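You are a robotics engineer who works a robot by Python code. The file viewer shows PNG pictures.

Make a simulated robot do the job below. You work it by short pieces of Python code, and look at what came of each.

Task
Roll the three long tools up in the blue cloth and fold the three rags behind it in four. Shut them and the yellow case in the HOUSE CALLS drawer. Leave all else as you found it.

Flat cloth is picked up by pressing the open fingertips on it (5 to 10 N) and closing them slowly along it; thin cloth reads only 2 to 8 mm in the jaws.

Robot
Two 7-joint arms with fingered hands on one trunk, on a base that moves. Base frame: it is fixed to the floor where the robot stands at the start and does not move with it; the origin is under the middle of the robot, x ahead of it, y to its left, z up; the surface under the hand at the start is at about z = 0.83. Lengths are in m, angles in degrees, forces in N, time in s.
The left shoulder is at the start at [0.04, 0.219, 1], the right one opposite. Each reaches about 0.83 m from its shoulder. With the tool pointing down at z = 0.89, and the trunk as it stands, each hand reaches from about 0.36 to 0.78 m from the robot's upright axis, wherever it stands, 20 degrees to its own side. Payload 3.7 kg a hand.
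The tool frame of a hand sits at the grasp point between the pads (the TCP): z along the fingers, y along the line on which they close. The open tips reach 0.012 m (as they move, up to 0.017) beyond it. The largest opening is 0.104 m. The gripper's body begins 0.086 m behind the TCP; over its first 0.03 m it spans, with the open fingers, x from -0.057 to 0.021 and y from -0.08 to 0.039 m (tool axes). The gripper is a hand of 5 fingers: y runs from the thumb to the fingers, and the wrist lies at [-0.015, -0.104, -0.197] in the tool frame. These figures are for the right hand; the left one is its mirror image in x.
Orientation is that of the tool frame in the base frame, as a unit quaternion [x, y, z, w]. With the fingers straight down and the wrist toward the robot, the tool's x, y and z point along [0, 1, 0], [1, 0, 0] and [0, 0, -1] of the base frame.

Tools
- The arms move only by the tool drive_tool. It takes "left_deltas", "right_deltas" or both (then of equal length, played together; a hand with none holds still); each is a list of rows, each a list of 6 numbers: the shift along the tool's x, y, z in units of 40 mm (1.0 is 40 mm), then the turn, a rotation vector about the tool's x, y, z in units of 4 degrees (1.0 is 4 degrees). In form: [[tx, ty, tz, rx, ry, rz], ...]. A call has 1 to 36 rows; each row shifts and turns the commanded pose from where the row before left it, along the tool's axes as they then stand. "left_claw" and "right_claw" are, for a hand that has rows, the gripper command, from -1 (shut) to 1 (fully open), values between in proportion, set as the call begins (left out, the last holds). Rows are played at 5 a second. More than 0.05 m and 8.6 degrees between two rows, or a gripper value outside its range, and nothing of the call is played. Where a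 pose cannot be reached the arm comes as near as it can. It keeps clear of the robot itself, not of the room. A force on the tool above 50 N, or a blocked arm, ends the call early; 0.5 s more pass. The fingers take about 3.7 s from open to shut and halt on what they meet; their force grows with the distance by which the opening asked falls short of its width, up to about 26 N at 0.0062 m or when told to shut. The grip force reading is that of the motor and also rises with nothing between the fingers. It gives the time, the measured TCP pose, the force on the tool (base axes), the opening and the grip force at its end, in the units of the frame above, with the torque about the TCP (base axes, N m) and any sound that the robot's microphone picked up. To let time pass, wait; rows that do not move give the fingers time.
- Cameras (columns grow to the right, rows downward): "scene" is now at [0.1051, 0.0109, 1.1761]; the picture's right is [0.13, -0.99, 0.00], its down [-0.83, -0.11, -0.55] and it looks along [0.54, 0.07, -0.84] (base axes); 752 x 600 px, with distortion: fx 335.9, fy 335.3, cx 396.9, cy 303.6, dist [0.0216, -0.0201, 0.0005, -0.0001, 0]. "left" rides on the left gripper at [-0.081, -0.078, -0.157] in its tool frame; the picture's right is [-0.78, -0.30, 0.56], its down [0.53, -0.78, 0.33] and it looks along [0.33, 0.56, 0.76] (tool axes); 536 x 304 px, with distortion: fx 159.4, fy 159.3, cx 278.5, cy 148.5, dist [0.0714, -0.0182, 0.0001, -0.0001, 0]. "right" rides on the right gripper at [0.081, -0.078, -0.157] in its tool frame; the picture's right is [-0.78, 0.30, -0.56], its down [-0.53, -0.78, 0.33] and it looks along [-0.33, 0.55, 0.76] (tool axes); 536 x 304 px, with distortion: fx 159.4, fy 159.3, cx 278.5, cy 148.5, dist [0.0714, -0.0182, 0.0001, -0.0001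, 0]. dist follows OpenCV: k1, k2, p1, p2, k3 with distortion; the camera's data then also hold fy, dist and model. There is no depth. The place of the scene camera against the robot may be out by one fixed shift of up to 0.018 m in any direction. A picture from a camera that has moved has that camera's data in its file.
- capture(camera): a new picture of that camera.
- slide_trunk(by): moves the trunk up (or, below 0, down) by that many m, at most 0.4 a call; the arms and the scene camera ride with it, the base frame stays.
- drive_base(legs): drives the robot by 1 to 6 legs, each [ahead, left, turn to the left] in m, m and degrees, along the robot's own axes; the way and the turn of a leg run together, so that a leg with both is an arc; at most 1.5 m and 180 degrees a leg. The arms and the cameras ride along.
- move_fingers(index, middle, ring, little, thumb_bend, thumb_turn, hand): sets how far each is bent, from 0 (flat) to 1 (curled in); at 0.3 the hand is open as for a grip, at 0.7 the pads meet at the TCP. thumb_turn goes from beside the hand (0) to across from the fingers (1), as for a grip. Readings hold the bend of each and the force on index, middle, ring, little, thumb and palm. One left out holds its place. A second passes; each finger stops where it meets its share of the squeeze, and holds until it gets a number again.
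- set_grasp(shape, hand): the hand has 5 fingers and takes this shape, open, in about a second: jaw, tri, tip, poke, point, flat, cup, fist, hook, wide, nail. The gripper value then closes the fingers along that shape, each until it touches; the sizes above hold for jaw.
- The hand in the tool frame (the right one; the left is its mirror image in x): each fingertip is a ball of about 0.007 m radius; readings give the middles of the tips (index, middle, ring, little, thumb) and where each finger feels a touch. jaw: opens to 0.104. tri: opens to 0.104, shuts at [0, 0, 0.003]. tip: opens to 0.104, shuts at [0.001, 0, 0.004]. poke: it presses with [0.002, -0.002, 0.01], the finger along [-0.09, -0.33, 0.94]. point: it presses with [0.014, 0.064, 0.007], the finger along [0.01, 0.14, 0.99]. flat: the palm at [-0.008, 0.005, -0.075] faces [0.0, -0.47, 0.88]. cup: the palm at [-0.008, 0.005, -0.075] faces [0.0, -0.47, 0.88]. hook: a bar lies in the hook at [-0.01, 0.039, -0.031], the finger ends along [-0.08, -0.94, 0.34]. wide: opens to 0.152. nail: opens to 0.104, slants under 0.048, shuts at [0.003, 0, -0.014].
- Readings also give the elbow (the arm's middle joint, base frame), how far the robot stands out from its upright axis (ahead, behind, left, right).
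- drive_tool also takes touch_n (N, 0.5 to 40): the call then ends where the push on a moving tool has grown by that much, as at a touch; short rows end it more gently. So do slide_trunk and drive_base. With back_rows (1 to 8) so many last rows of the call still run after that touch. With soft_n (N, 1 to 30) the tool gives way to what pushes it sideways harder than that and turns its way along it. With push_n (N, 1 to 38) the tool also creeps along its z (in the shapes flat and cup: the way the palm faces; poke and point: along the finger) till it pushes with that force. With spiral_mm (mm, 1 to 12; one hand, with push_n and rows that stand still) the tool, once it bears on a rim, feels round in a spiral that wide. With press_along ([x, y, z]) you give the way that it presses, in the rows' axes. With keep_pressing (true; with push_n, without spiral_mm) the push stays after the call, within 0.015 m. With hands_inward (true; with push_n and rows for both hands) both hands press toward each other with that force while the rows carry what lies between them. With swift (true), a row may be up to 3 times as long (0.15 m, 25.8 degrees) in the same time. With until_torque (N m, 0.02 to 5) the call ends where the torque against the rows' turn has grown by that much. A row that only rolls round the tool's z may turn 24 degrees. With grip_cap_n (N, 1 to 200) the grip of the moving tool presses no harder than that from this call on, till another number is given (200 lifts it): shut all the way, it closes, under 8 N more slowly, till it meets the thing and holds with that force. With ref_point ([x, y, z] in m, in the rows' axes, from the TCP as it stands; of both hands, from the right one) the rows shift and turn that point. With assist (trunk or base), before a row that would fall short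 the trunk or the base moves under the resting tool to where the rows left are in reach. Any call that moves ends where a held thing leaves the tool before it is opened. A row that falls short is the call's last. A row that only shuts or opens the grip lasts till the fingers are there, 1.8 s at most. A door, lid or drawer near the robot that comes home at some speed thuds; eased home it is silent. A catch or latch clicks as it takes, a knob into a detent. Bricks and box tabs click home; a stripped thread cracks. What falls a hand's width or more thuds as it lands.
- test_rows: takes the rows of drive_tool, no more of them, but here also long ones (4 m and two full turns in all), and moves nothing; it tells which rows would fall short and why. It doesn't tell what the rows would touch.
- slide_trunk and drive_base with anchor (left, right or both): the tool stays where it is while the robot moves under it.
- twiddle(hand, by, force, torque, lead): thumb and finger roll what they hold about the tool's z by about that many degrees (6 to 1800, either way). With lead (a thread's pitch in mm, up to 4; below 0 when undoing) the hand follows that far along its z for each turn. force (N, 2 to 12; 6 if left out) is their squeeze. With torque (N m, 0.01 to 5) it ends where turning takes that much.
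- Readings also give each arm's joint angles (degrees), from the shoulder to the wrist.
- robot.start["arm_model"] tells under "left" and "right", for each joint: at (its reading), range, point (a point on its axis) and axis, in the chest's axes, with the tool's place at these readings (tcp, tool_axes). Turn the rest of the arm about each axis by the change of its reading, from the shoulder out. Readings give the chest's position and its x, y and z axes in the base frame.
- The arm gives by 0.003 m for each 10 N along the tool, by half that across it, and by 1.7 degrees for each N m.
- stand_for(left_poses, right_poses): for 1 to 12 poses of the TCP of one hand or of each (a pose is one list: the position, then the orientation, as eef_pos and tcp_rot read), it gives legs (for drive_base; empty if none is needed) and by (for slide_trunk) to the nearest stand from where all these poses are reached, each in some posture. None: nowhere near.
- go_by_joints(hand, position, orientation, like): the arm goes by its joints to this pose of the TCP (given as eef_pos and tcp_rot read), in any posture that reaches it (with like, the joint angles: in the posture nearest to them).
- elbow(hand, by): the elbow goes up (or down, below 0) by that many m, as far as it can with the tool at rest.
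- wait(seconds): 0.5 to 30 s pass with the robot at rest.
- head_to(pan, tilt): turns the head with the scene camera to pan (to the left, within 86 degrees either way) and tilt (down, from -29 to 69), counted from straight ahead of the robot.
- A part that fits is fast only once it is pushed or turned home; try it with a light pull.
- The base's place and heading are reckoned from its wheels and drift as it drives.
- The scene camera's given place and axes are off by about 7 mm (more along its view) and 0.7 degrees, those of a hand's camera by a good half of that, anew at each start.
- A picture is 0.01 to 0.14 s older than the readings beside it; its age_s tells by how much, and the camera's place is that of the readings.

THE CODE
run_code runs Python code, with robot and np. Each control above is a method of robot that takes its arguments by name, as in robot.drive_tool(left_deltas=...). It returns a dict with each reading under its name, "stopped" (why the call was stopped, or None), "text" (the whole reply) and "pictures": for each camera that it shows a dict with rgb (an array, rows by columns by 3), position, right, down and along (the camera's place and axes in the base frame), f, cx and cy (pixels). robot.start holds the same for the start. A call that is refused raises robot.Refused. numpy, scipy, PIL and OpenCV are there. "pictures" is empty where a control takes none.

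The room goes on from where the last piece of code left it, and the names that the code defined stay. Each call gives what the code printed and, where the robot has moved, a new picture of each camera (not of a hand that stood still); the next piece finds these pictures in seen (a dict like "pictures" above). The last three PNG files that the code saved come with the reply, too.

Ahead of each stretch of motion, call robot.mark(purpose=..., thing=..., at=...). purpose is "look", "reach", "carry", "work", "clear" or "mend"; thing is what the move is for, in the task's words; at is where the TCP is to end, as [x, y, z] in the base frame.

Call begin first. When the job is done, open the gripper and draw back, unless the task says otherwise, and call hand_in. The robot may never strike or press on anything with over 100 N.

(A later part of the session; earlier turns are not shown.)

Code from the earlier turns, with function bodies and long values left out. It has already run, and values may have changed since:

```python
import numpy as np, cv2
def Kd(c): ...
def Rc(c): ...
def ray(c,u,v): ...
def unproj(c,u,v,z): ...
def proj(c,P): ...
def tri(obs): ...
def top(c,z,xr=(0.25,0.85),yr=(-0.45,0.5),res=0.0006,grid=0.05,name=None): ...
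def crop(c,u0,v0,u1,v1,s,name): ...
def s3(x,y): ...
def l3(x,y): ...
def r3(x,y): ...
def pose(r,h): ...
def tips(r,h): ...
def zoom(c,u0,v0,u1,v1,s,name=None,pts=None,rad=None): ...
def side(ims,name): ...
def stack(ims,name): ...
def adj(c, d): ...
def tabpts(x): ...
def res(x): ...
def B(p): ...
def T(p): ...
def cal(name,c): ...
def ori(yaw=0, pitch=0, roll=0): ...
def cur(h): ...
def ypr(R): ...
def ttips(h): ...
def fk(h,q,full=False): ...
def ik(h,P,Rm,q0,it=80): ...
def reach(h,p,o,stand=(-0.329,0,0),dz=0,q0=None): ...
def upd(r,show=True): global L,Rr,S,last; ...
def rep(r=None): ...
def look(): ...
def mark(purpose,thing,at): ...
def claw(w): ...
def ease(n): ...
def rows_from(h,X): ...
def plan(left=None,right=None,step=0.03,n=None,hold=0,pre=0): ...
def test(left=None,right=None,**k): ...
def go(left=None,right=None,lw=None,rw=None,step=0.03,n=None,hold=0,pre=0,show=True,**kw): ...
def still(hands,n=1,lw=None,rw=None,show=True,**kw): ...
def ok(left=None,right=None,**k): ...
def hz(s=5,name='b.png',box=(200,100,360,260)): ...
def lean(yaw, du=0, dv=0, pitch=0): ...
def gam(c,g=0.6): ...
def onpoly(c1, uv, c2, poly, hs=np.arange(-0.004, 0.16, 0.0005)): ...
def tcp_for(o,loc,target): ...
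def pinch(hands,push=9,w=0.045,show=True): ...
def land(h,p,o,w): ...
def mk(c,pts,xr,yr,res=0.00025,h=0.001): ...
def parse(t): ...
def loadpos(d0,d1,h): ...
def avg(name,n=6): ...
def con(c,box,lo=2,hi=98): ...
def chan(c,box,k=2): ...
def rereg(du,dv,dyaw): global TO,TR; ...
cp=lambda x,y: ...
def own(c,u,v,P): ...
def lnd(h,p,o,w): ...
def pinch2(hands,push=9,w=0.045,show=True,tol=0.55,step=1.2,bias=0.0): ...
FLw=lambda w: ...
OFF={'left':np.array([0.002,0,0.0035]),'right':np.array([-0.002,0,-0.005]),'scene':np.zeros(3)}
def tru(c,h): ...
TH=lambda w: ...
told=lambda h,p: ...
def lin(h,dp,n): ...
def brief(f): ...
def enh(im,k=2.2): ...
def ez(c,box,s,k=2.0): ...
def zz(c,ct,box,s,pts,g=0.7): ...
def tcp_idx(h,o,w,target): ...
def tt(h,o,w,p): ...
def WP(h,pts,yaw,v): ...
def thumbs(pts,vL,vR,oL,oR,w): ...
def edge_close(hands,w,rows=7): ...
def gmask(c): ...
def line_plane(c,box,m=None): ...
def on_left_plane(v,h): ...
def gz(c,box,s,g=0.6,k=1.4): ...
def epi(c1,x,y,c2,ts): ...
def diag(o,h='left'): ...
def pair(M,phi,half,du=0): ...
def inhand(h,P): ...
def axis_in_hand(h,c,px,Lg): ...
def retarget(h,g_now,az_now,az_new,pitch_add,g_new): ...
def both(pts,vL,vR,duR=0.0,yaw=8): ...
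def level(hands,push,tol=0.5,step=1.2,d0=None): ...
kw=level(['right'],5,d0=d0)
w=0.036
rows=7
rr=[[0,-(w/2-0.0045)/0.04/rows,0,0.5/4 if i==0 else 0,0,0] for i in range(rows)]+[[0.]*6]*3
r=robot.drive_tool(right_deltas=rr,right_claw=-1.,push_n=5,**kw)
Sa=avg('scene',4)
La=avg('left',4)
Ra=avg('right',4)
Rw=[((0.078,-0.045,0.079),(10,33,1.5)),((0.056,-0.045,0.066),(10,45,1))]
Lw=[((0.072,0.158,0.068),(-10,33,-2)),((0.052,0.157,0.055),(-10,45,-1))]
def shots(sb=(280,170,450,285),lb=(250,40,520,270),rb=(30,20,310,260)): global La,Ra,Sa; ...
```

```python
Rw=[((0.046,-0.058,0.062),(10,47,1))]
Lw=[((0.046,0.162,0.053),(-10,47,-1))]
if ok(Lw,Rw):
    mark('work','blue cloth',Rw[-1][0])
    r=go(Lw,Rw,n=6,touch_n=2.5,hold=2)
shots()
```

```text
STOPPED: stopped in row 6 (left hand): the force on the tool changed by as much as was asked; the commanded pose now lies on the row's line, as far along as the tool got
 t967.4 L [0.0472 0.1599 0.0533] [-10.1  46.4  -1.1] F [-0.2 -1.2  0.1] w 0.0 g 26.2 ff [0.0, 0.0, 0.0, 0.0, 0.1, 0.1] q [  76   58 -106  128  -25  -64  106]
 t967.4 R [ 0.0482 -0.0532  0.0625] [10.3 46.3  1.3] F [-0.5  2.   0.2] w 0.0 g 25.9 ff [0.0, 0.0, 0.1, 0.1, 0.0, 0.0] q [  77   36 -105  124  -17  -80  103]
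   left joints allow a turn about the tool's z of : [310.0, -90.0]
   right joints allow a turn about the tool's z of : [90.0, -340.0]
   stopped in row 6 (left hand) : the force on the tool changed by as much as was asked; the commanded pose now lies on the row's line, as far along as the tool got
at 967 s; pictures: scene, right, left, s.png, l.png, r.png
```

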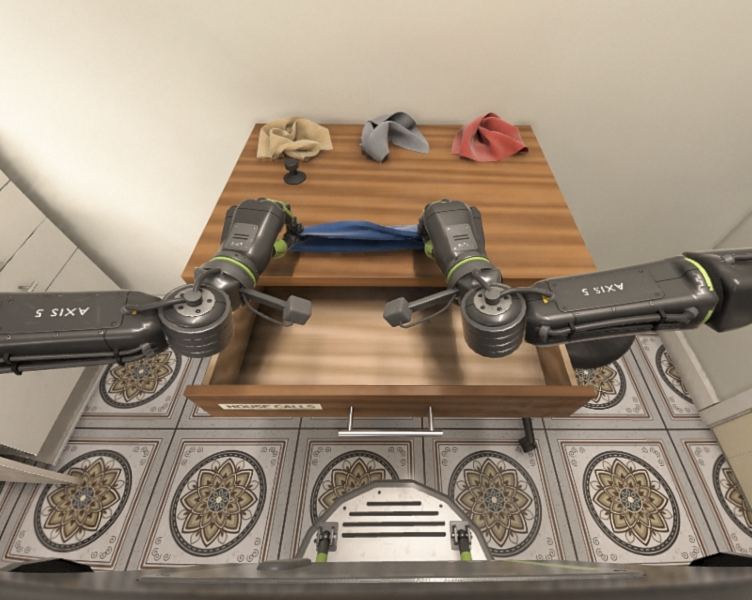

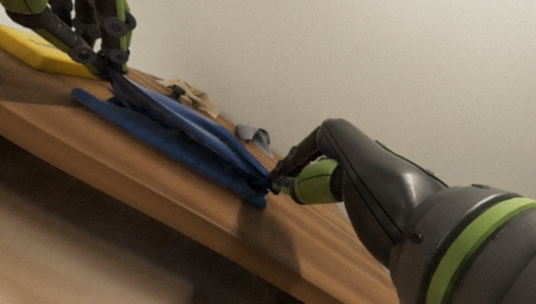

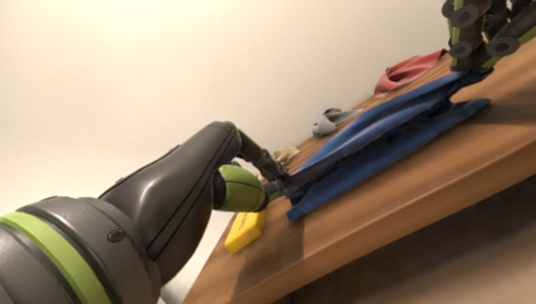

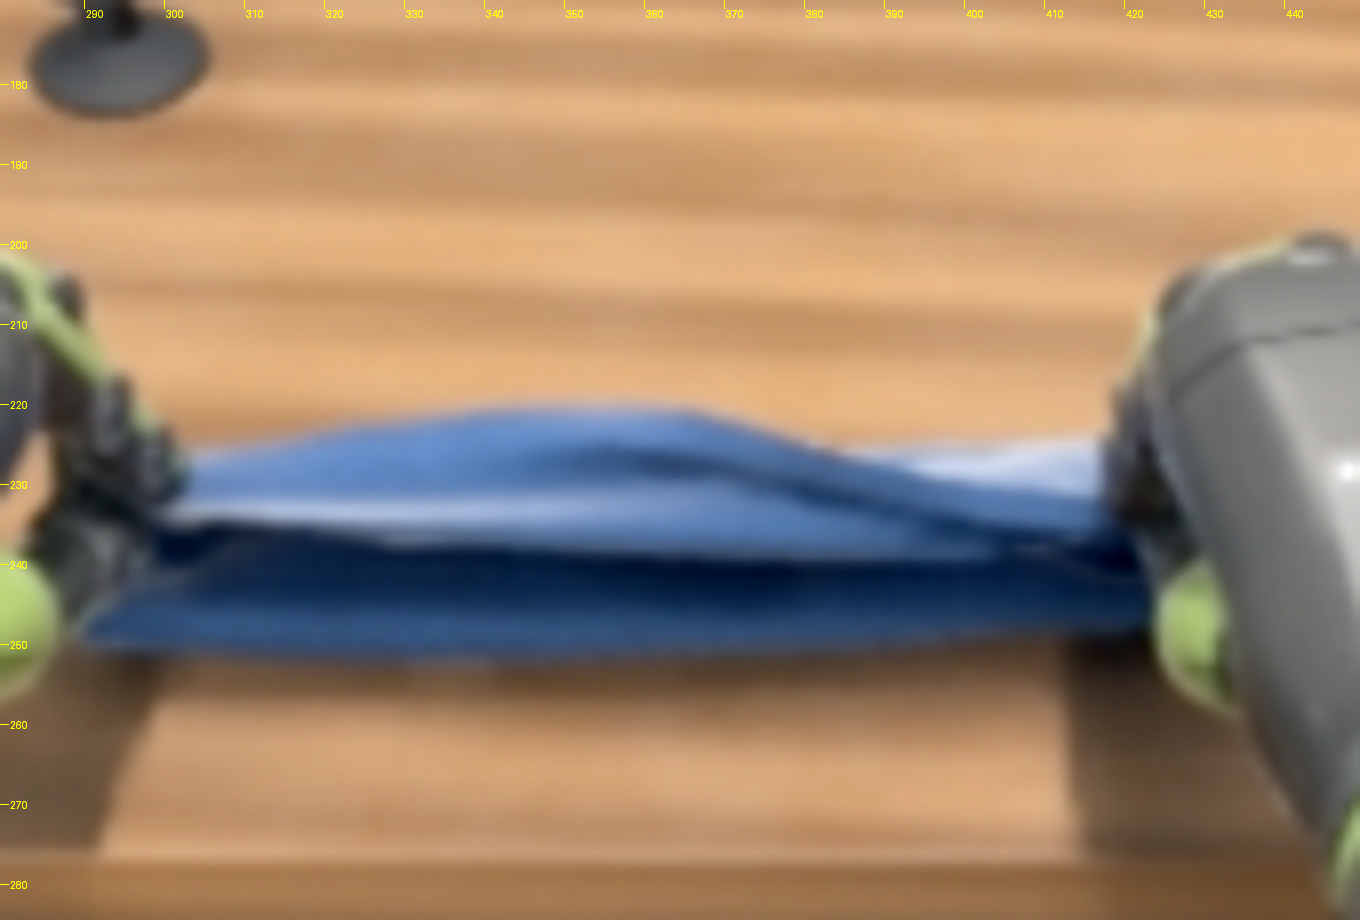

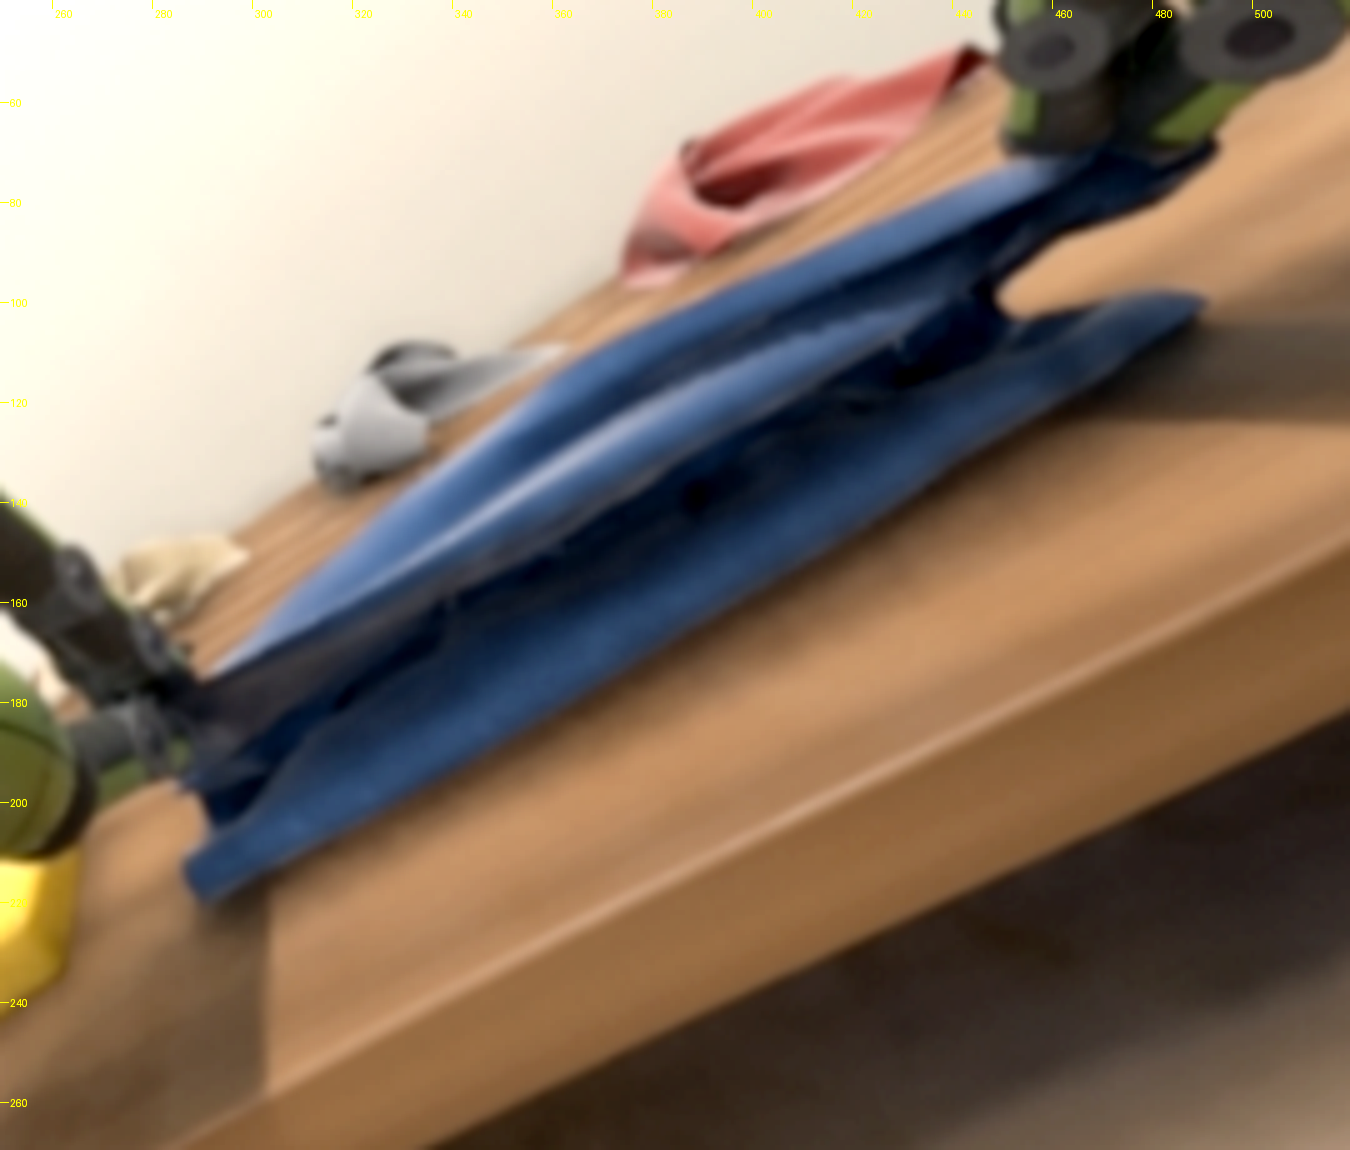

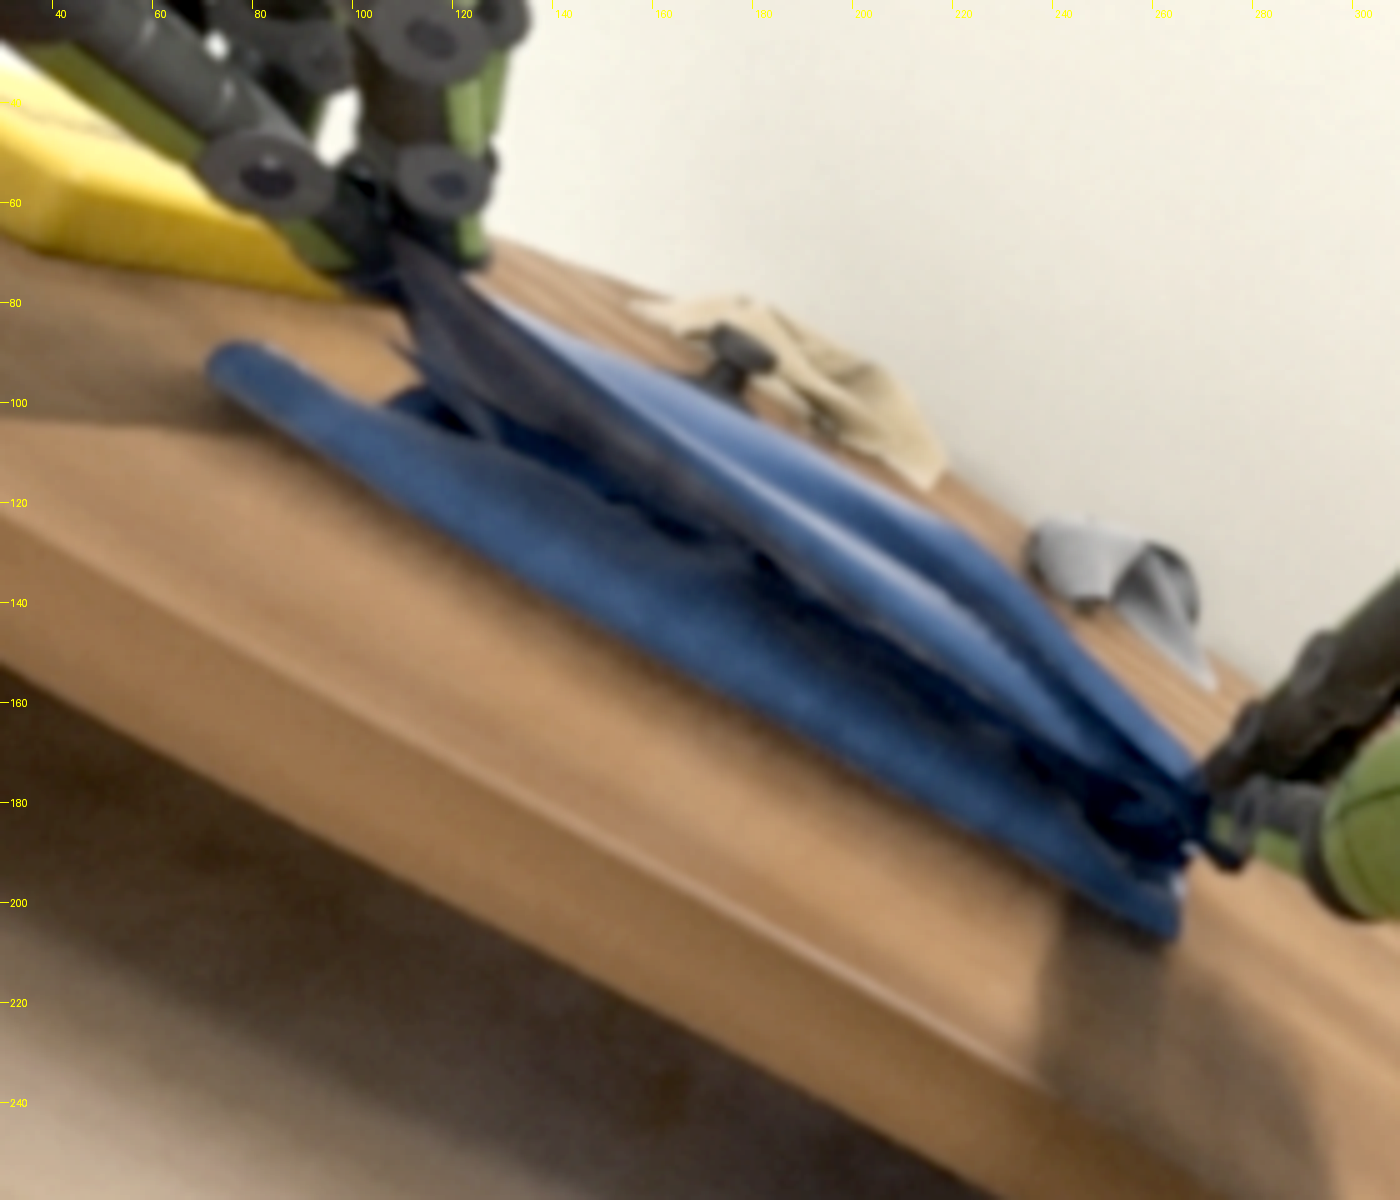

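```python
Rw=[((0.036,-0.051,0.046),(10,47,1)),((0.034,-0.049,0.029),(10,47,1))]
Lw=[((0.034,0.159,0.037),(-10,47,-1)),((0.032,0.158,0.0205),(-10,47,-1))]
if ok(Lw,Rw):
    mark('work','blue cloth',Rw[-1][0])
    r=go(Lw,Rw,n=7,touch_n=4,hold=1)
shots()
```

```text
t969.8 L [0.0326 0.1585 0.0206] [-9.6 47.  -1.1] F [-0.3  0.7  0.2] w 0.0 g 25.9 ff [0.0, 0.0, 0.0, 0.0, 0.0, 0.0] q [  70   56 -107  127  -33  -67  109]
 t969.8 R [ 0.0348 -0.0499  0.03  ] [ 9.7 47.5  1. ] F [-0.4  0.2  0.2] w 0.0 g 25.7 ff [0.0, 0.0, 0.0, 0.2, 0.0, 0.1] q [  73   35 -108  123  -24  -83  105]
   left joints allow a turn about the tool's z of : [310.0, -80.0]
   right joints allow a turn about the tool's z of : [100.0, -250.0]
at 970 s; pictures: scene, right, left, s.png, l.png, r.png
```

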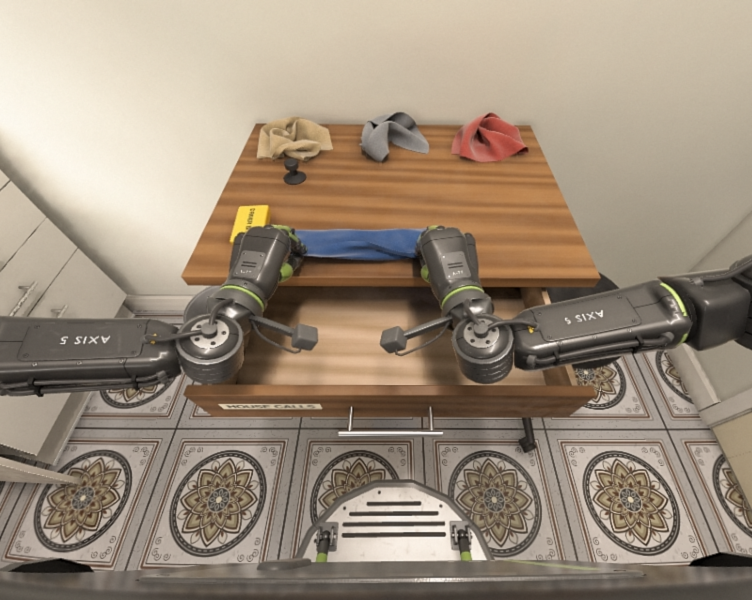

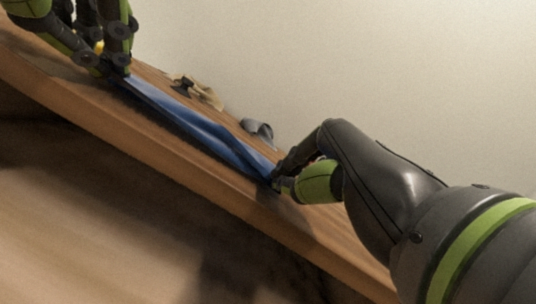

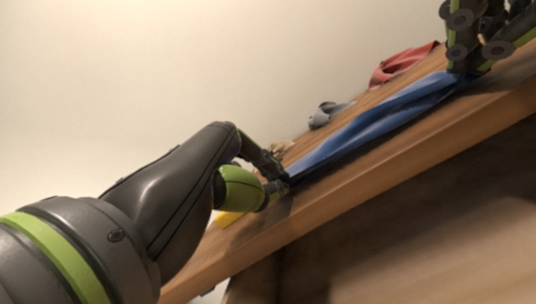

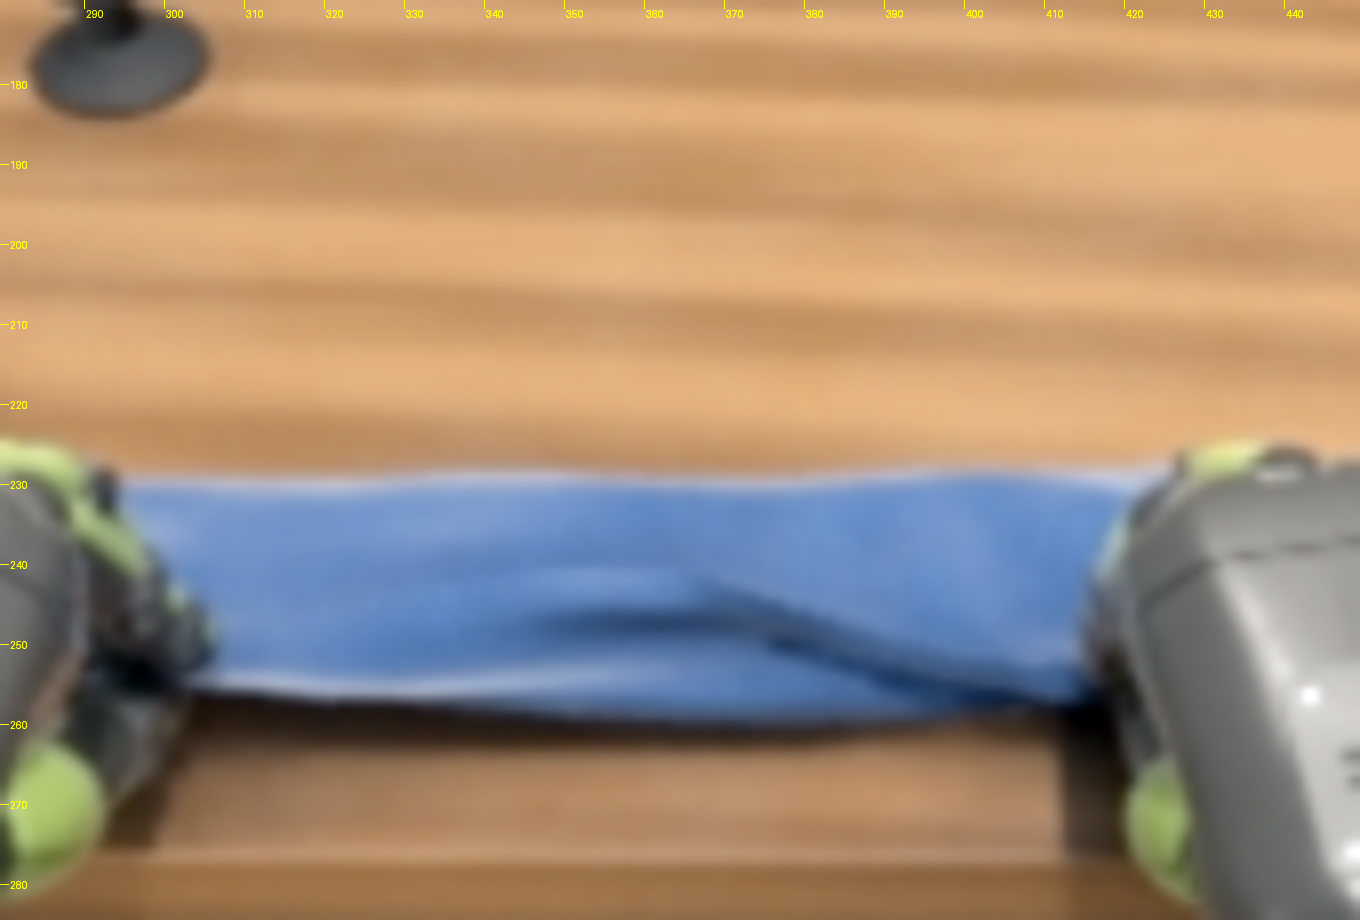

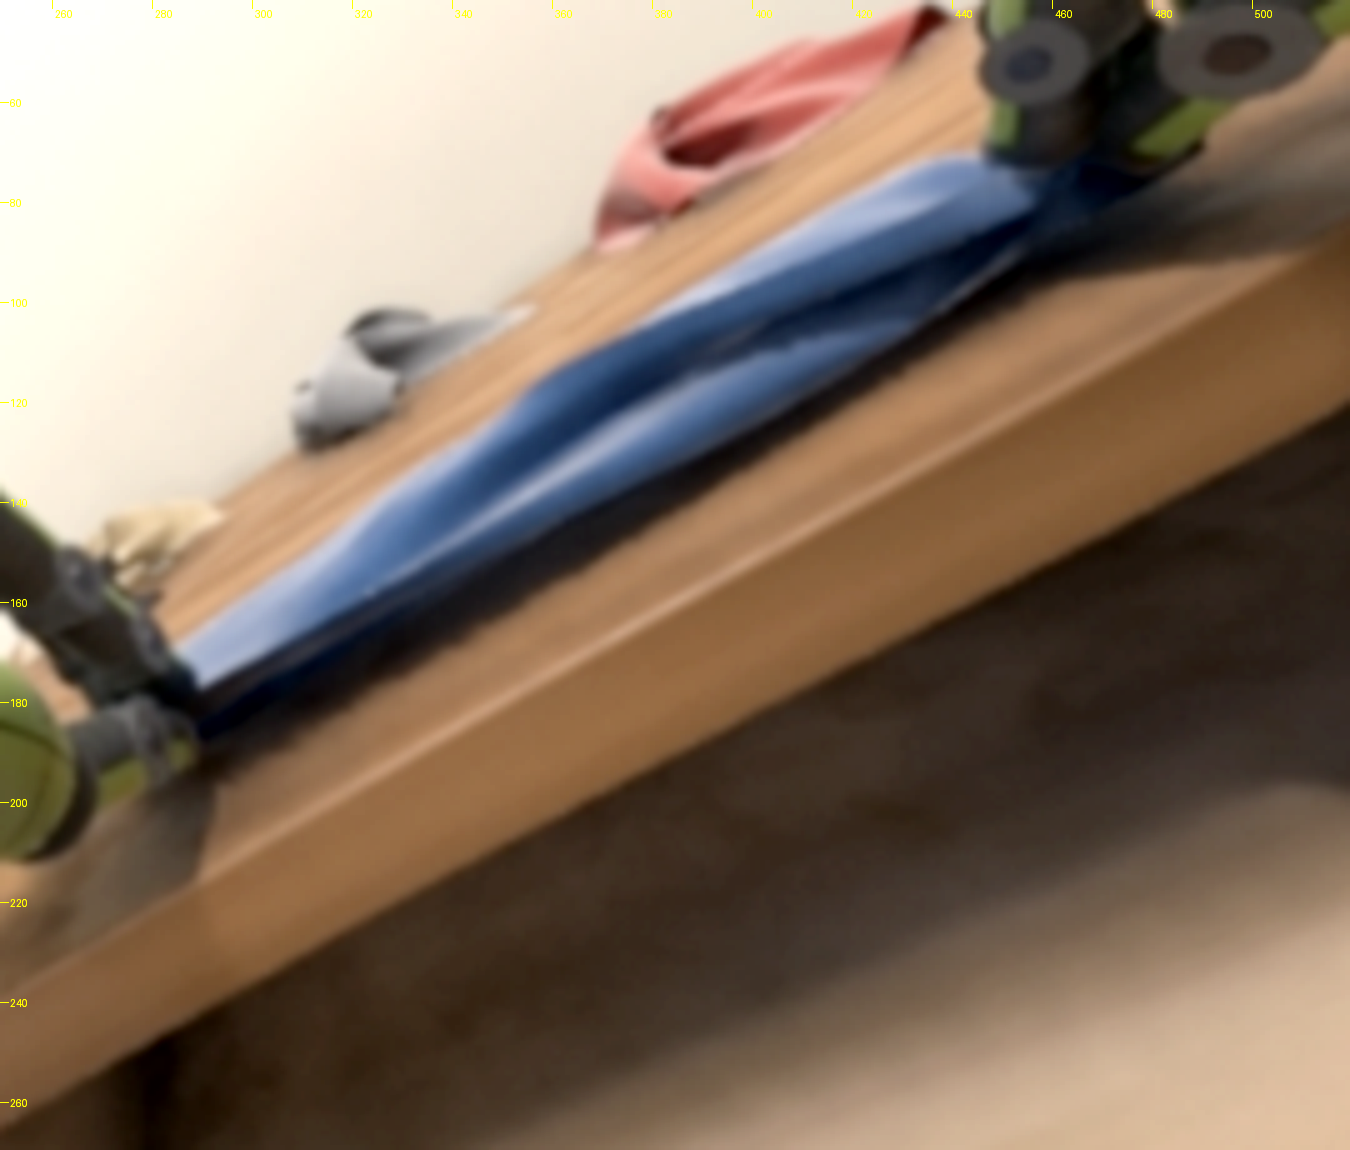

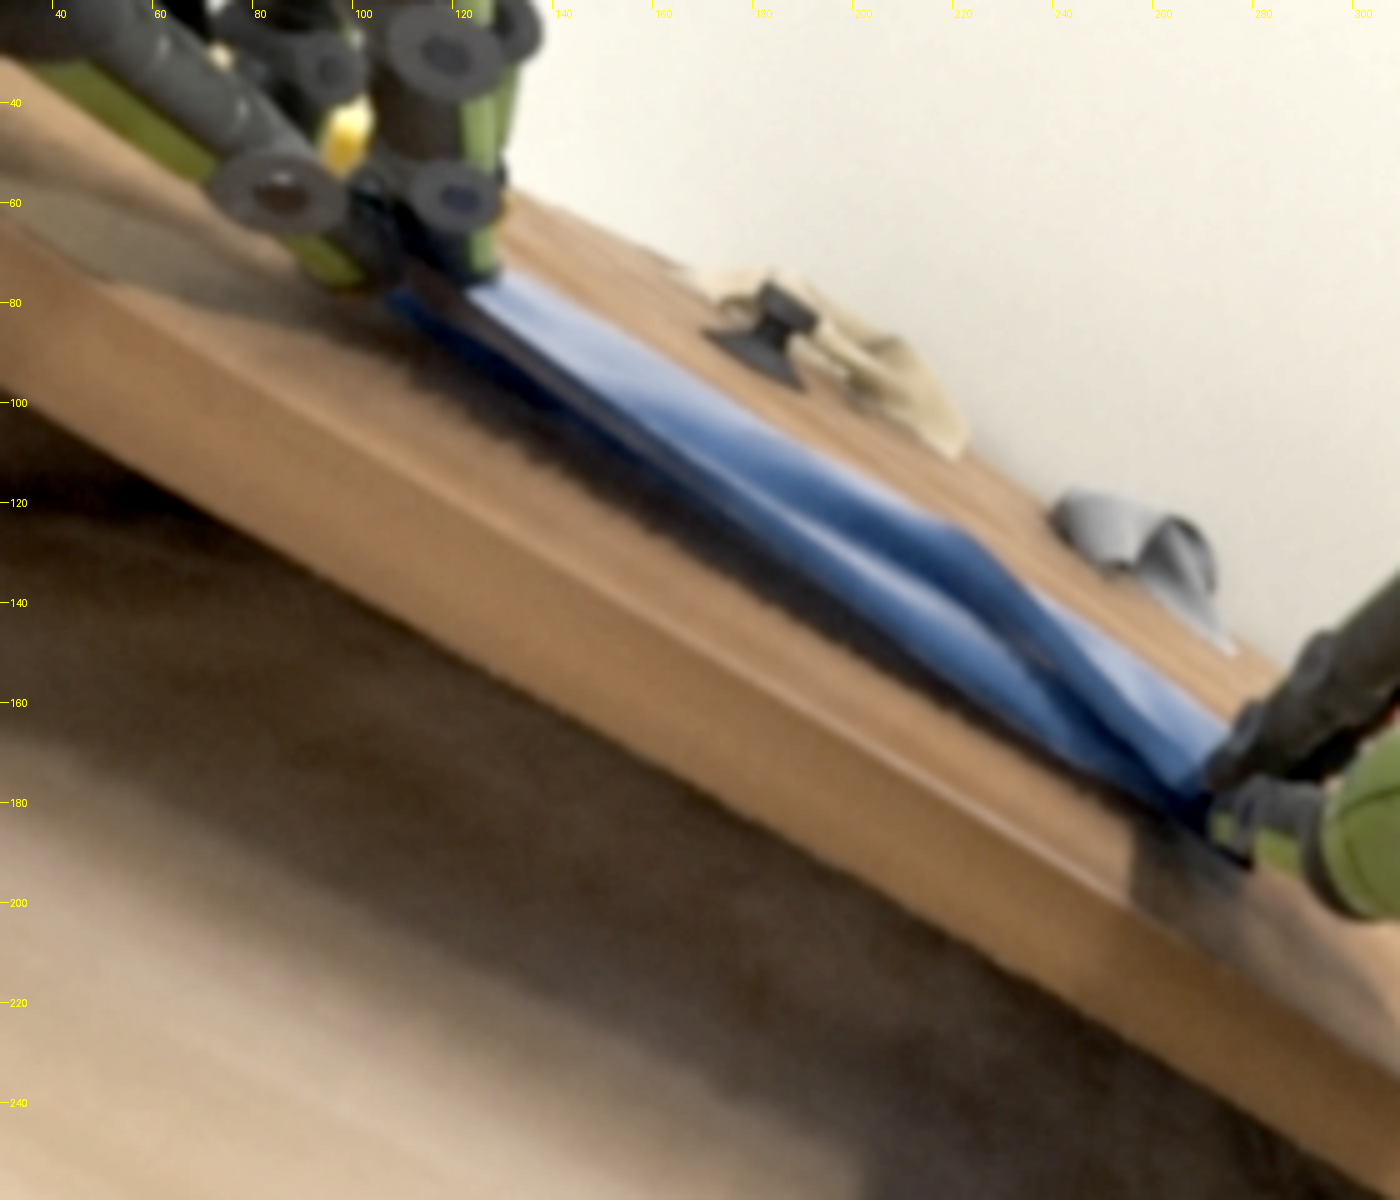

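```python
w=0.03
mark('clear','blue cloth',(0.0,-0.05,0.07))
rr=[[0,(w/2-0.003)/0.04/5,0,0,0,0]]*5+[[0.]*6]
r=robot.drive_tool(left_deltas=rr,right_deltas=rr,left_claw=claw(w),right_claw=claw(w)); upd(r)
pL=cur('left')[0];pR=cur('right')[0]
Lw=[(pL+np.array([-0.022,0.002,0.012]),(-10,46,-1)),((0.005,0.168,0.075),(-10,28,-2))]
Rw=[(pR+np.array([-0.022,-0.002,0.012]),(10,46,1)),((0.005,-0.055,0.083),(10,28,2))]
if ok(Lw,Rw): go(Lw,Rw,n=8)
shots()
```

```text
t971.1 L [0.0408 0.1574 0.0294] [-9.6 47.1 -1.1] F [-0.3  1.2 -0.3] w 0.0302 g 0.1 ff [0.0, 0.0, 0.0, 0.0, 0.0, 0.0] q [  71   56 -106  126  -31  -66  108]
 t971.1 R [ 0.0425 -0.0481  0.0385] [ 9.8 47.4  1.1] F [-0.5 -0.2  0.1] w 0.03 g 0.0 ff [0.1, 0.0, 0.1, 0.0, 0.0, 0.1] q [  74   35 -107  122  -23  -82  105]
   left joints allow a turn about the tool's z of : [310.0, -80.0]
   right joints allow a turn about the tool's z of : [100.0, -340.0]
 t973.7 L [0.0058 0.1676 0.0753] [-10.1  28.4  -2.1] F [-0.3  1.  -0.2] w 0.0302 g 0.0 ff [0.0, 0.0, 0.0, 0.0, 0.0, 0.0] q [  89   63 -103  137   12  -63   90]
 t973.7 R [ 0.0052 -0.055   0.0823] [ 9.7 28.3  1.9] F [-0.3 -0.5  0. ] w 0.03 g 0.0 ff [0.0, 0.0, 0.1, 0.0, 0.1, 0.1] q [ 85  38 -96 132  15 -83  94]
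   left joints allow a turn about the tool's z of : [50.0, -90.0]
   right joints allow a turn about the tool's z of : [80.0, -70.0]
at 974 s; pictures: scene, right, left, s.png, l.png, r.png
```

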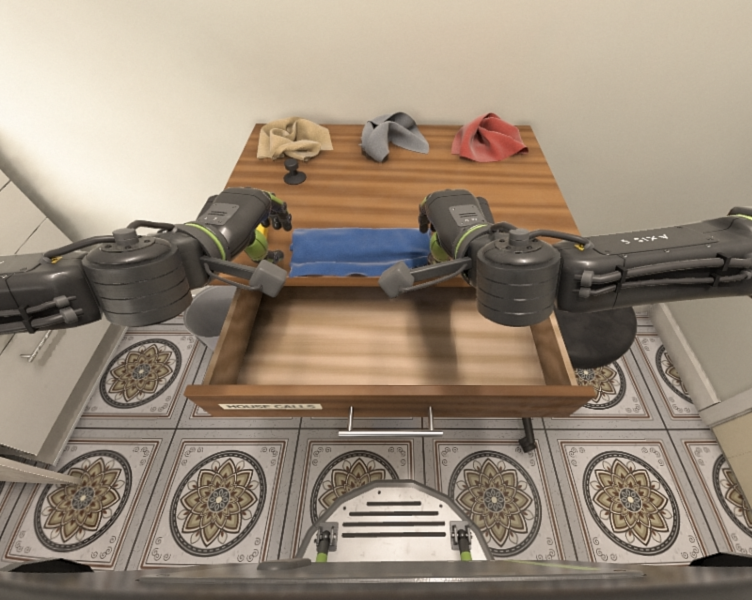

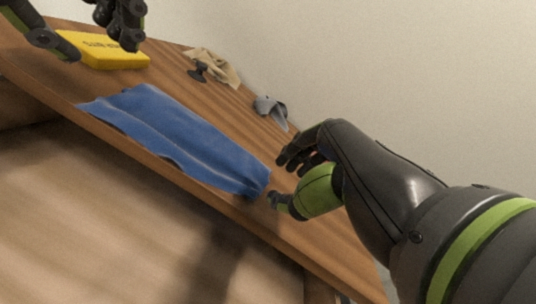

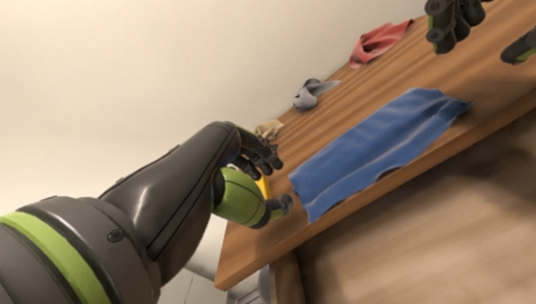

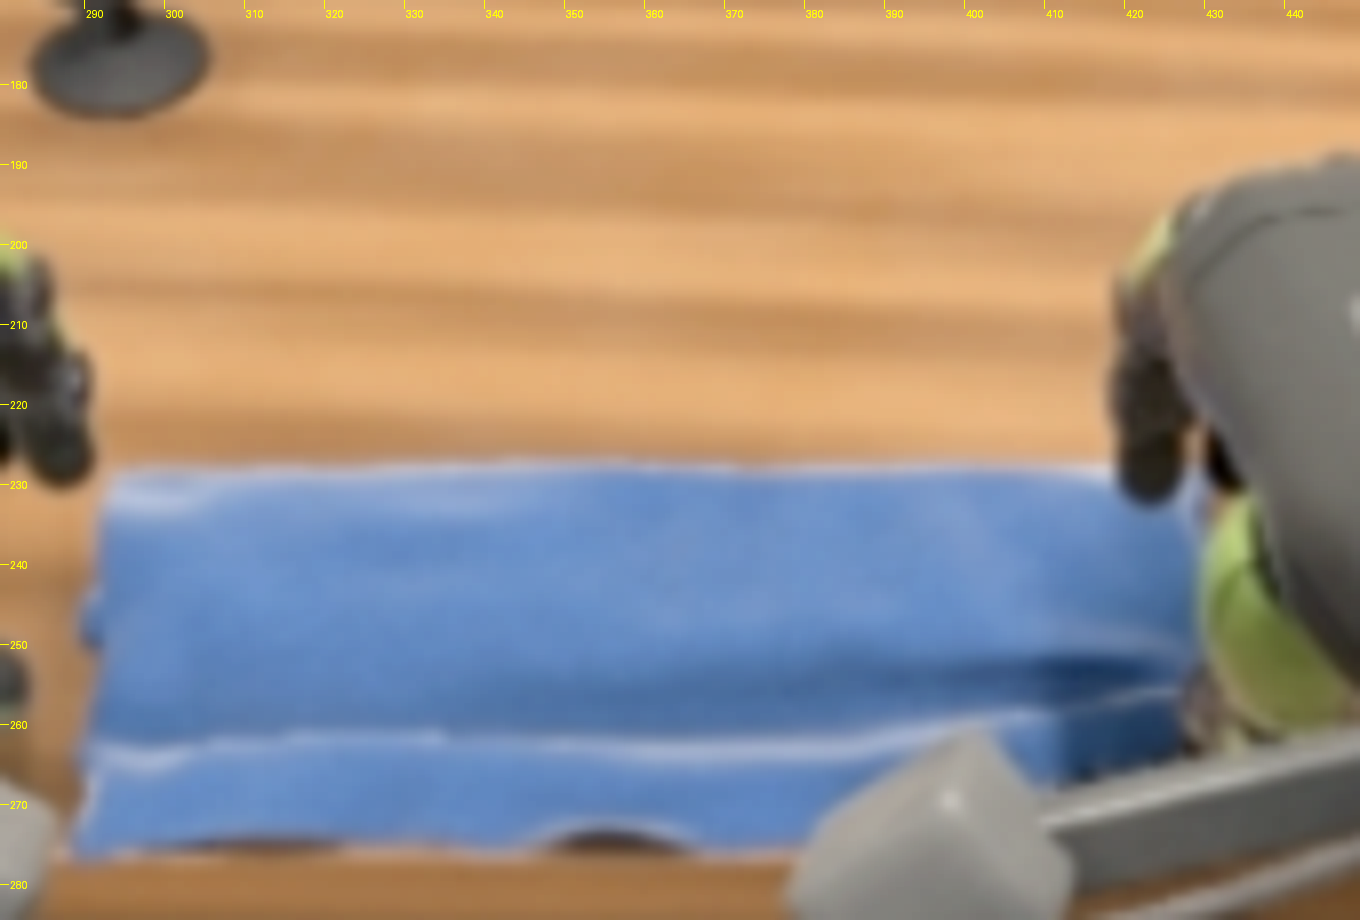

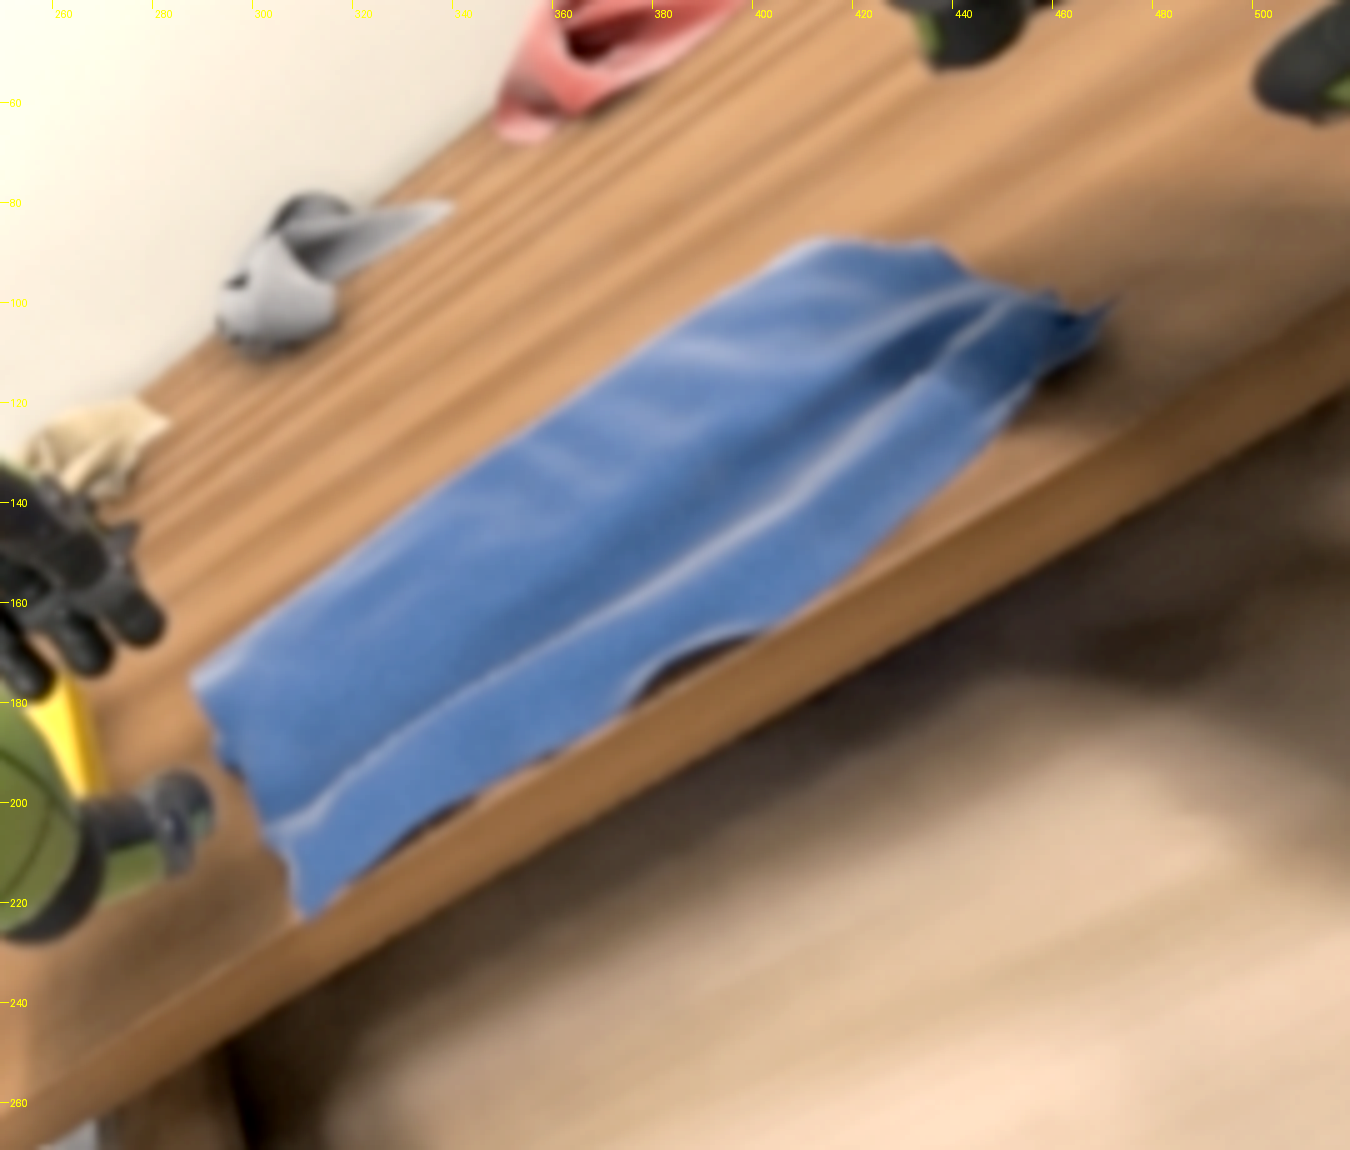

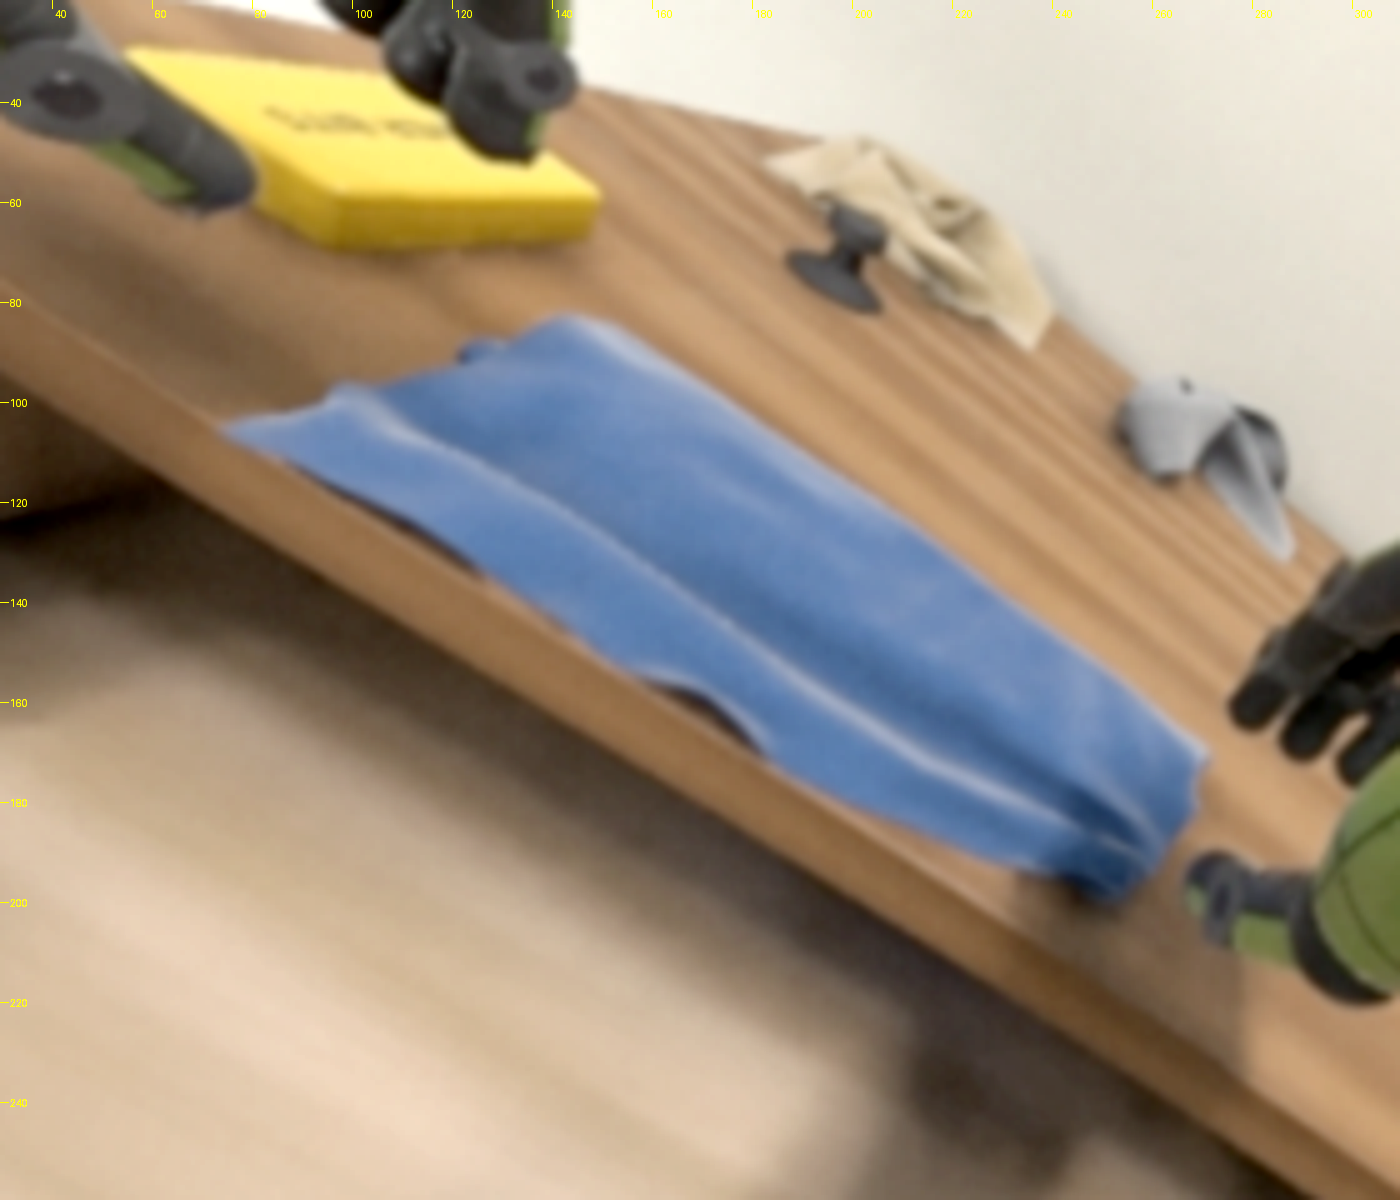

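```python
tl,tr=tru(La,'left'),tru(Ra,'right')
print('L inner fold',tri([(Sa,290,247),(tl,294,190),(tr,122,90)]))
print('L far',tri([(Sa,293,229),(tl,288,176),(tr,144,83)]))
print('R far',tri([(tl,412,87),(tr,271,171)]))
print('R 2',tri([(tl,436,88),(tr,269,181)]))
print('R 3',tri([(tl,450,97),(tr,261,191)]))
print('R corner',tri([(tl,473,99),(tr,254,200)]))
top(gam(Sa,0.8),0.012,(-0.03,0.14),(-0.1,0.22),res=0.0002,grid=0.02,name='t.png')
A=enh(top(gam(tl,0.8),0.012,(-0.03,0.14),(-0.1,0.22),res=0.0002,grid=0.02),2);A.save('l.png')
A=enh(top(gam(tr,0.7),0.012,(-0.03,0.14),(-0.1,0.22),res=0.0002,grid=0.02),2);A.save('r.png')
```

```text
L inner fold (array([0.0625, 0.1783, 0.007 ]), [0.0008, 0.0007, 0.0002])
L far (array([0.095 , 0.1776, 0.0161]), [0.002, 0.0012, 0.0011])
R far (array([ 0.1027, -0.0677,  0.0132]), [0.0008, 0.0008])
R 2 (array([ 0.0666, -0.0679,  0.0163]), [0.0008, 0.0008])
R 3 (array([ 0.0461, -0.0635,  0.0075]), [0.0001, 0.0001])
R corner (array([ 0.0134, -0.0548,  0.0169]), [0.0005, 0.0005])
at 974 s; pictures: t.png, l.png, r.png
```

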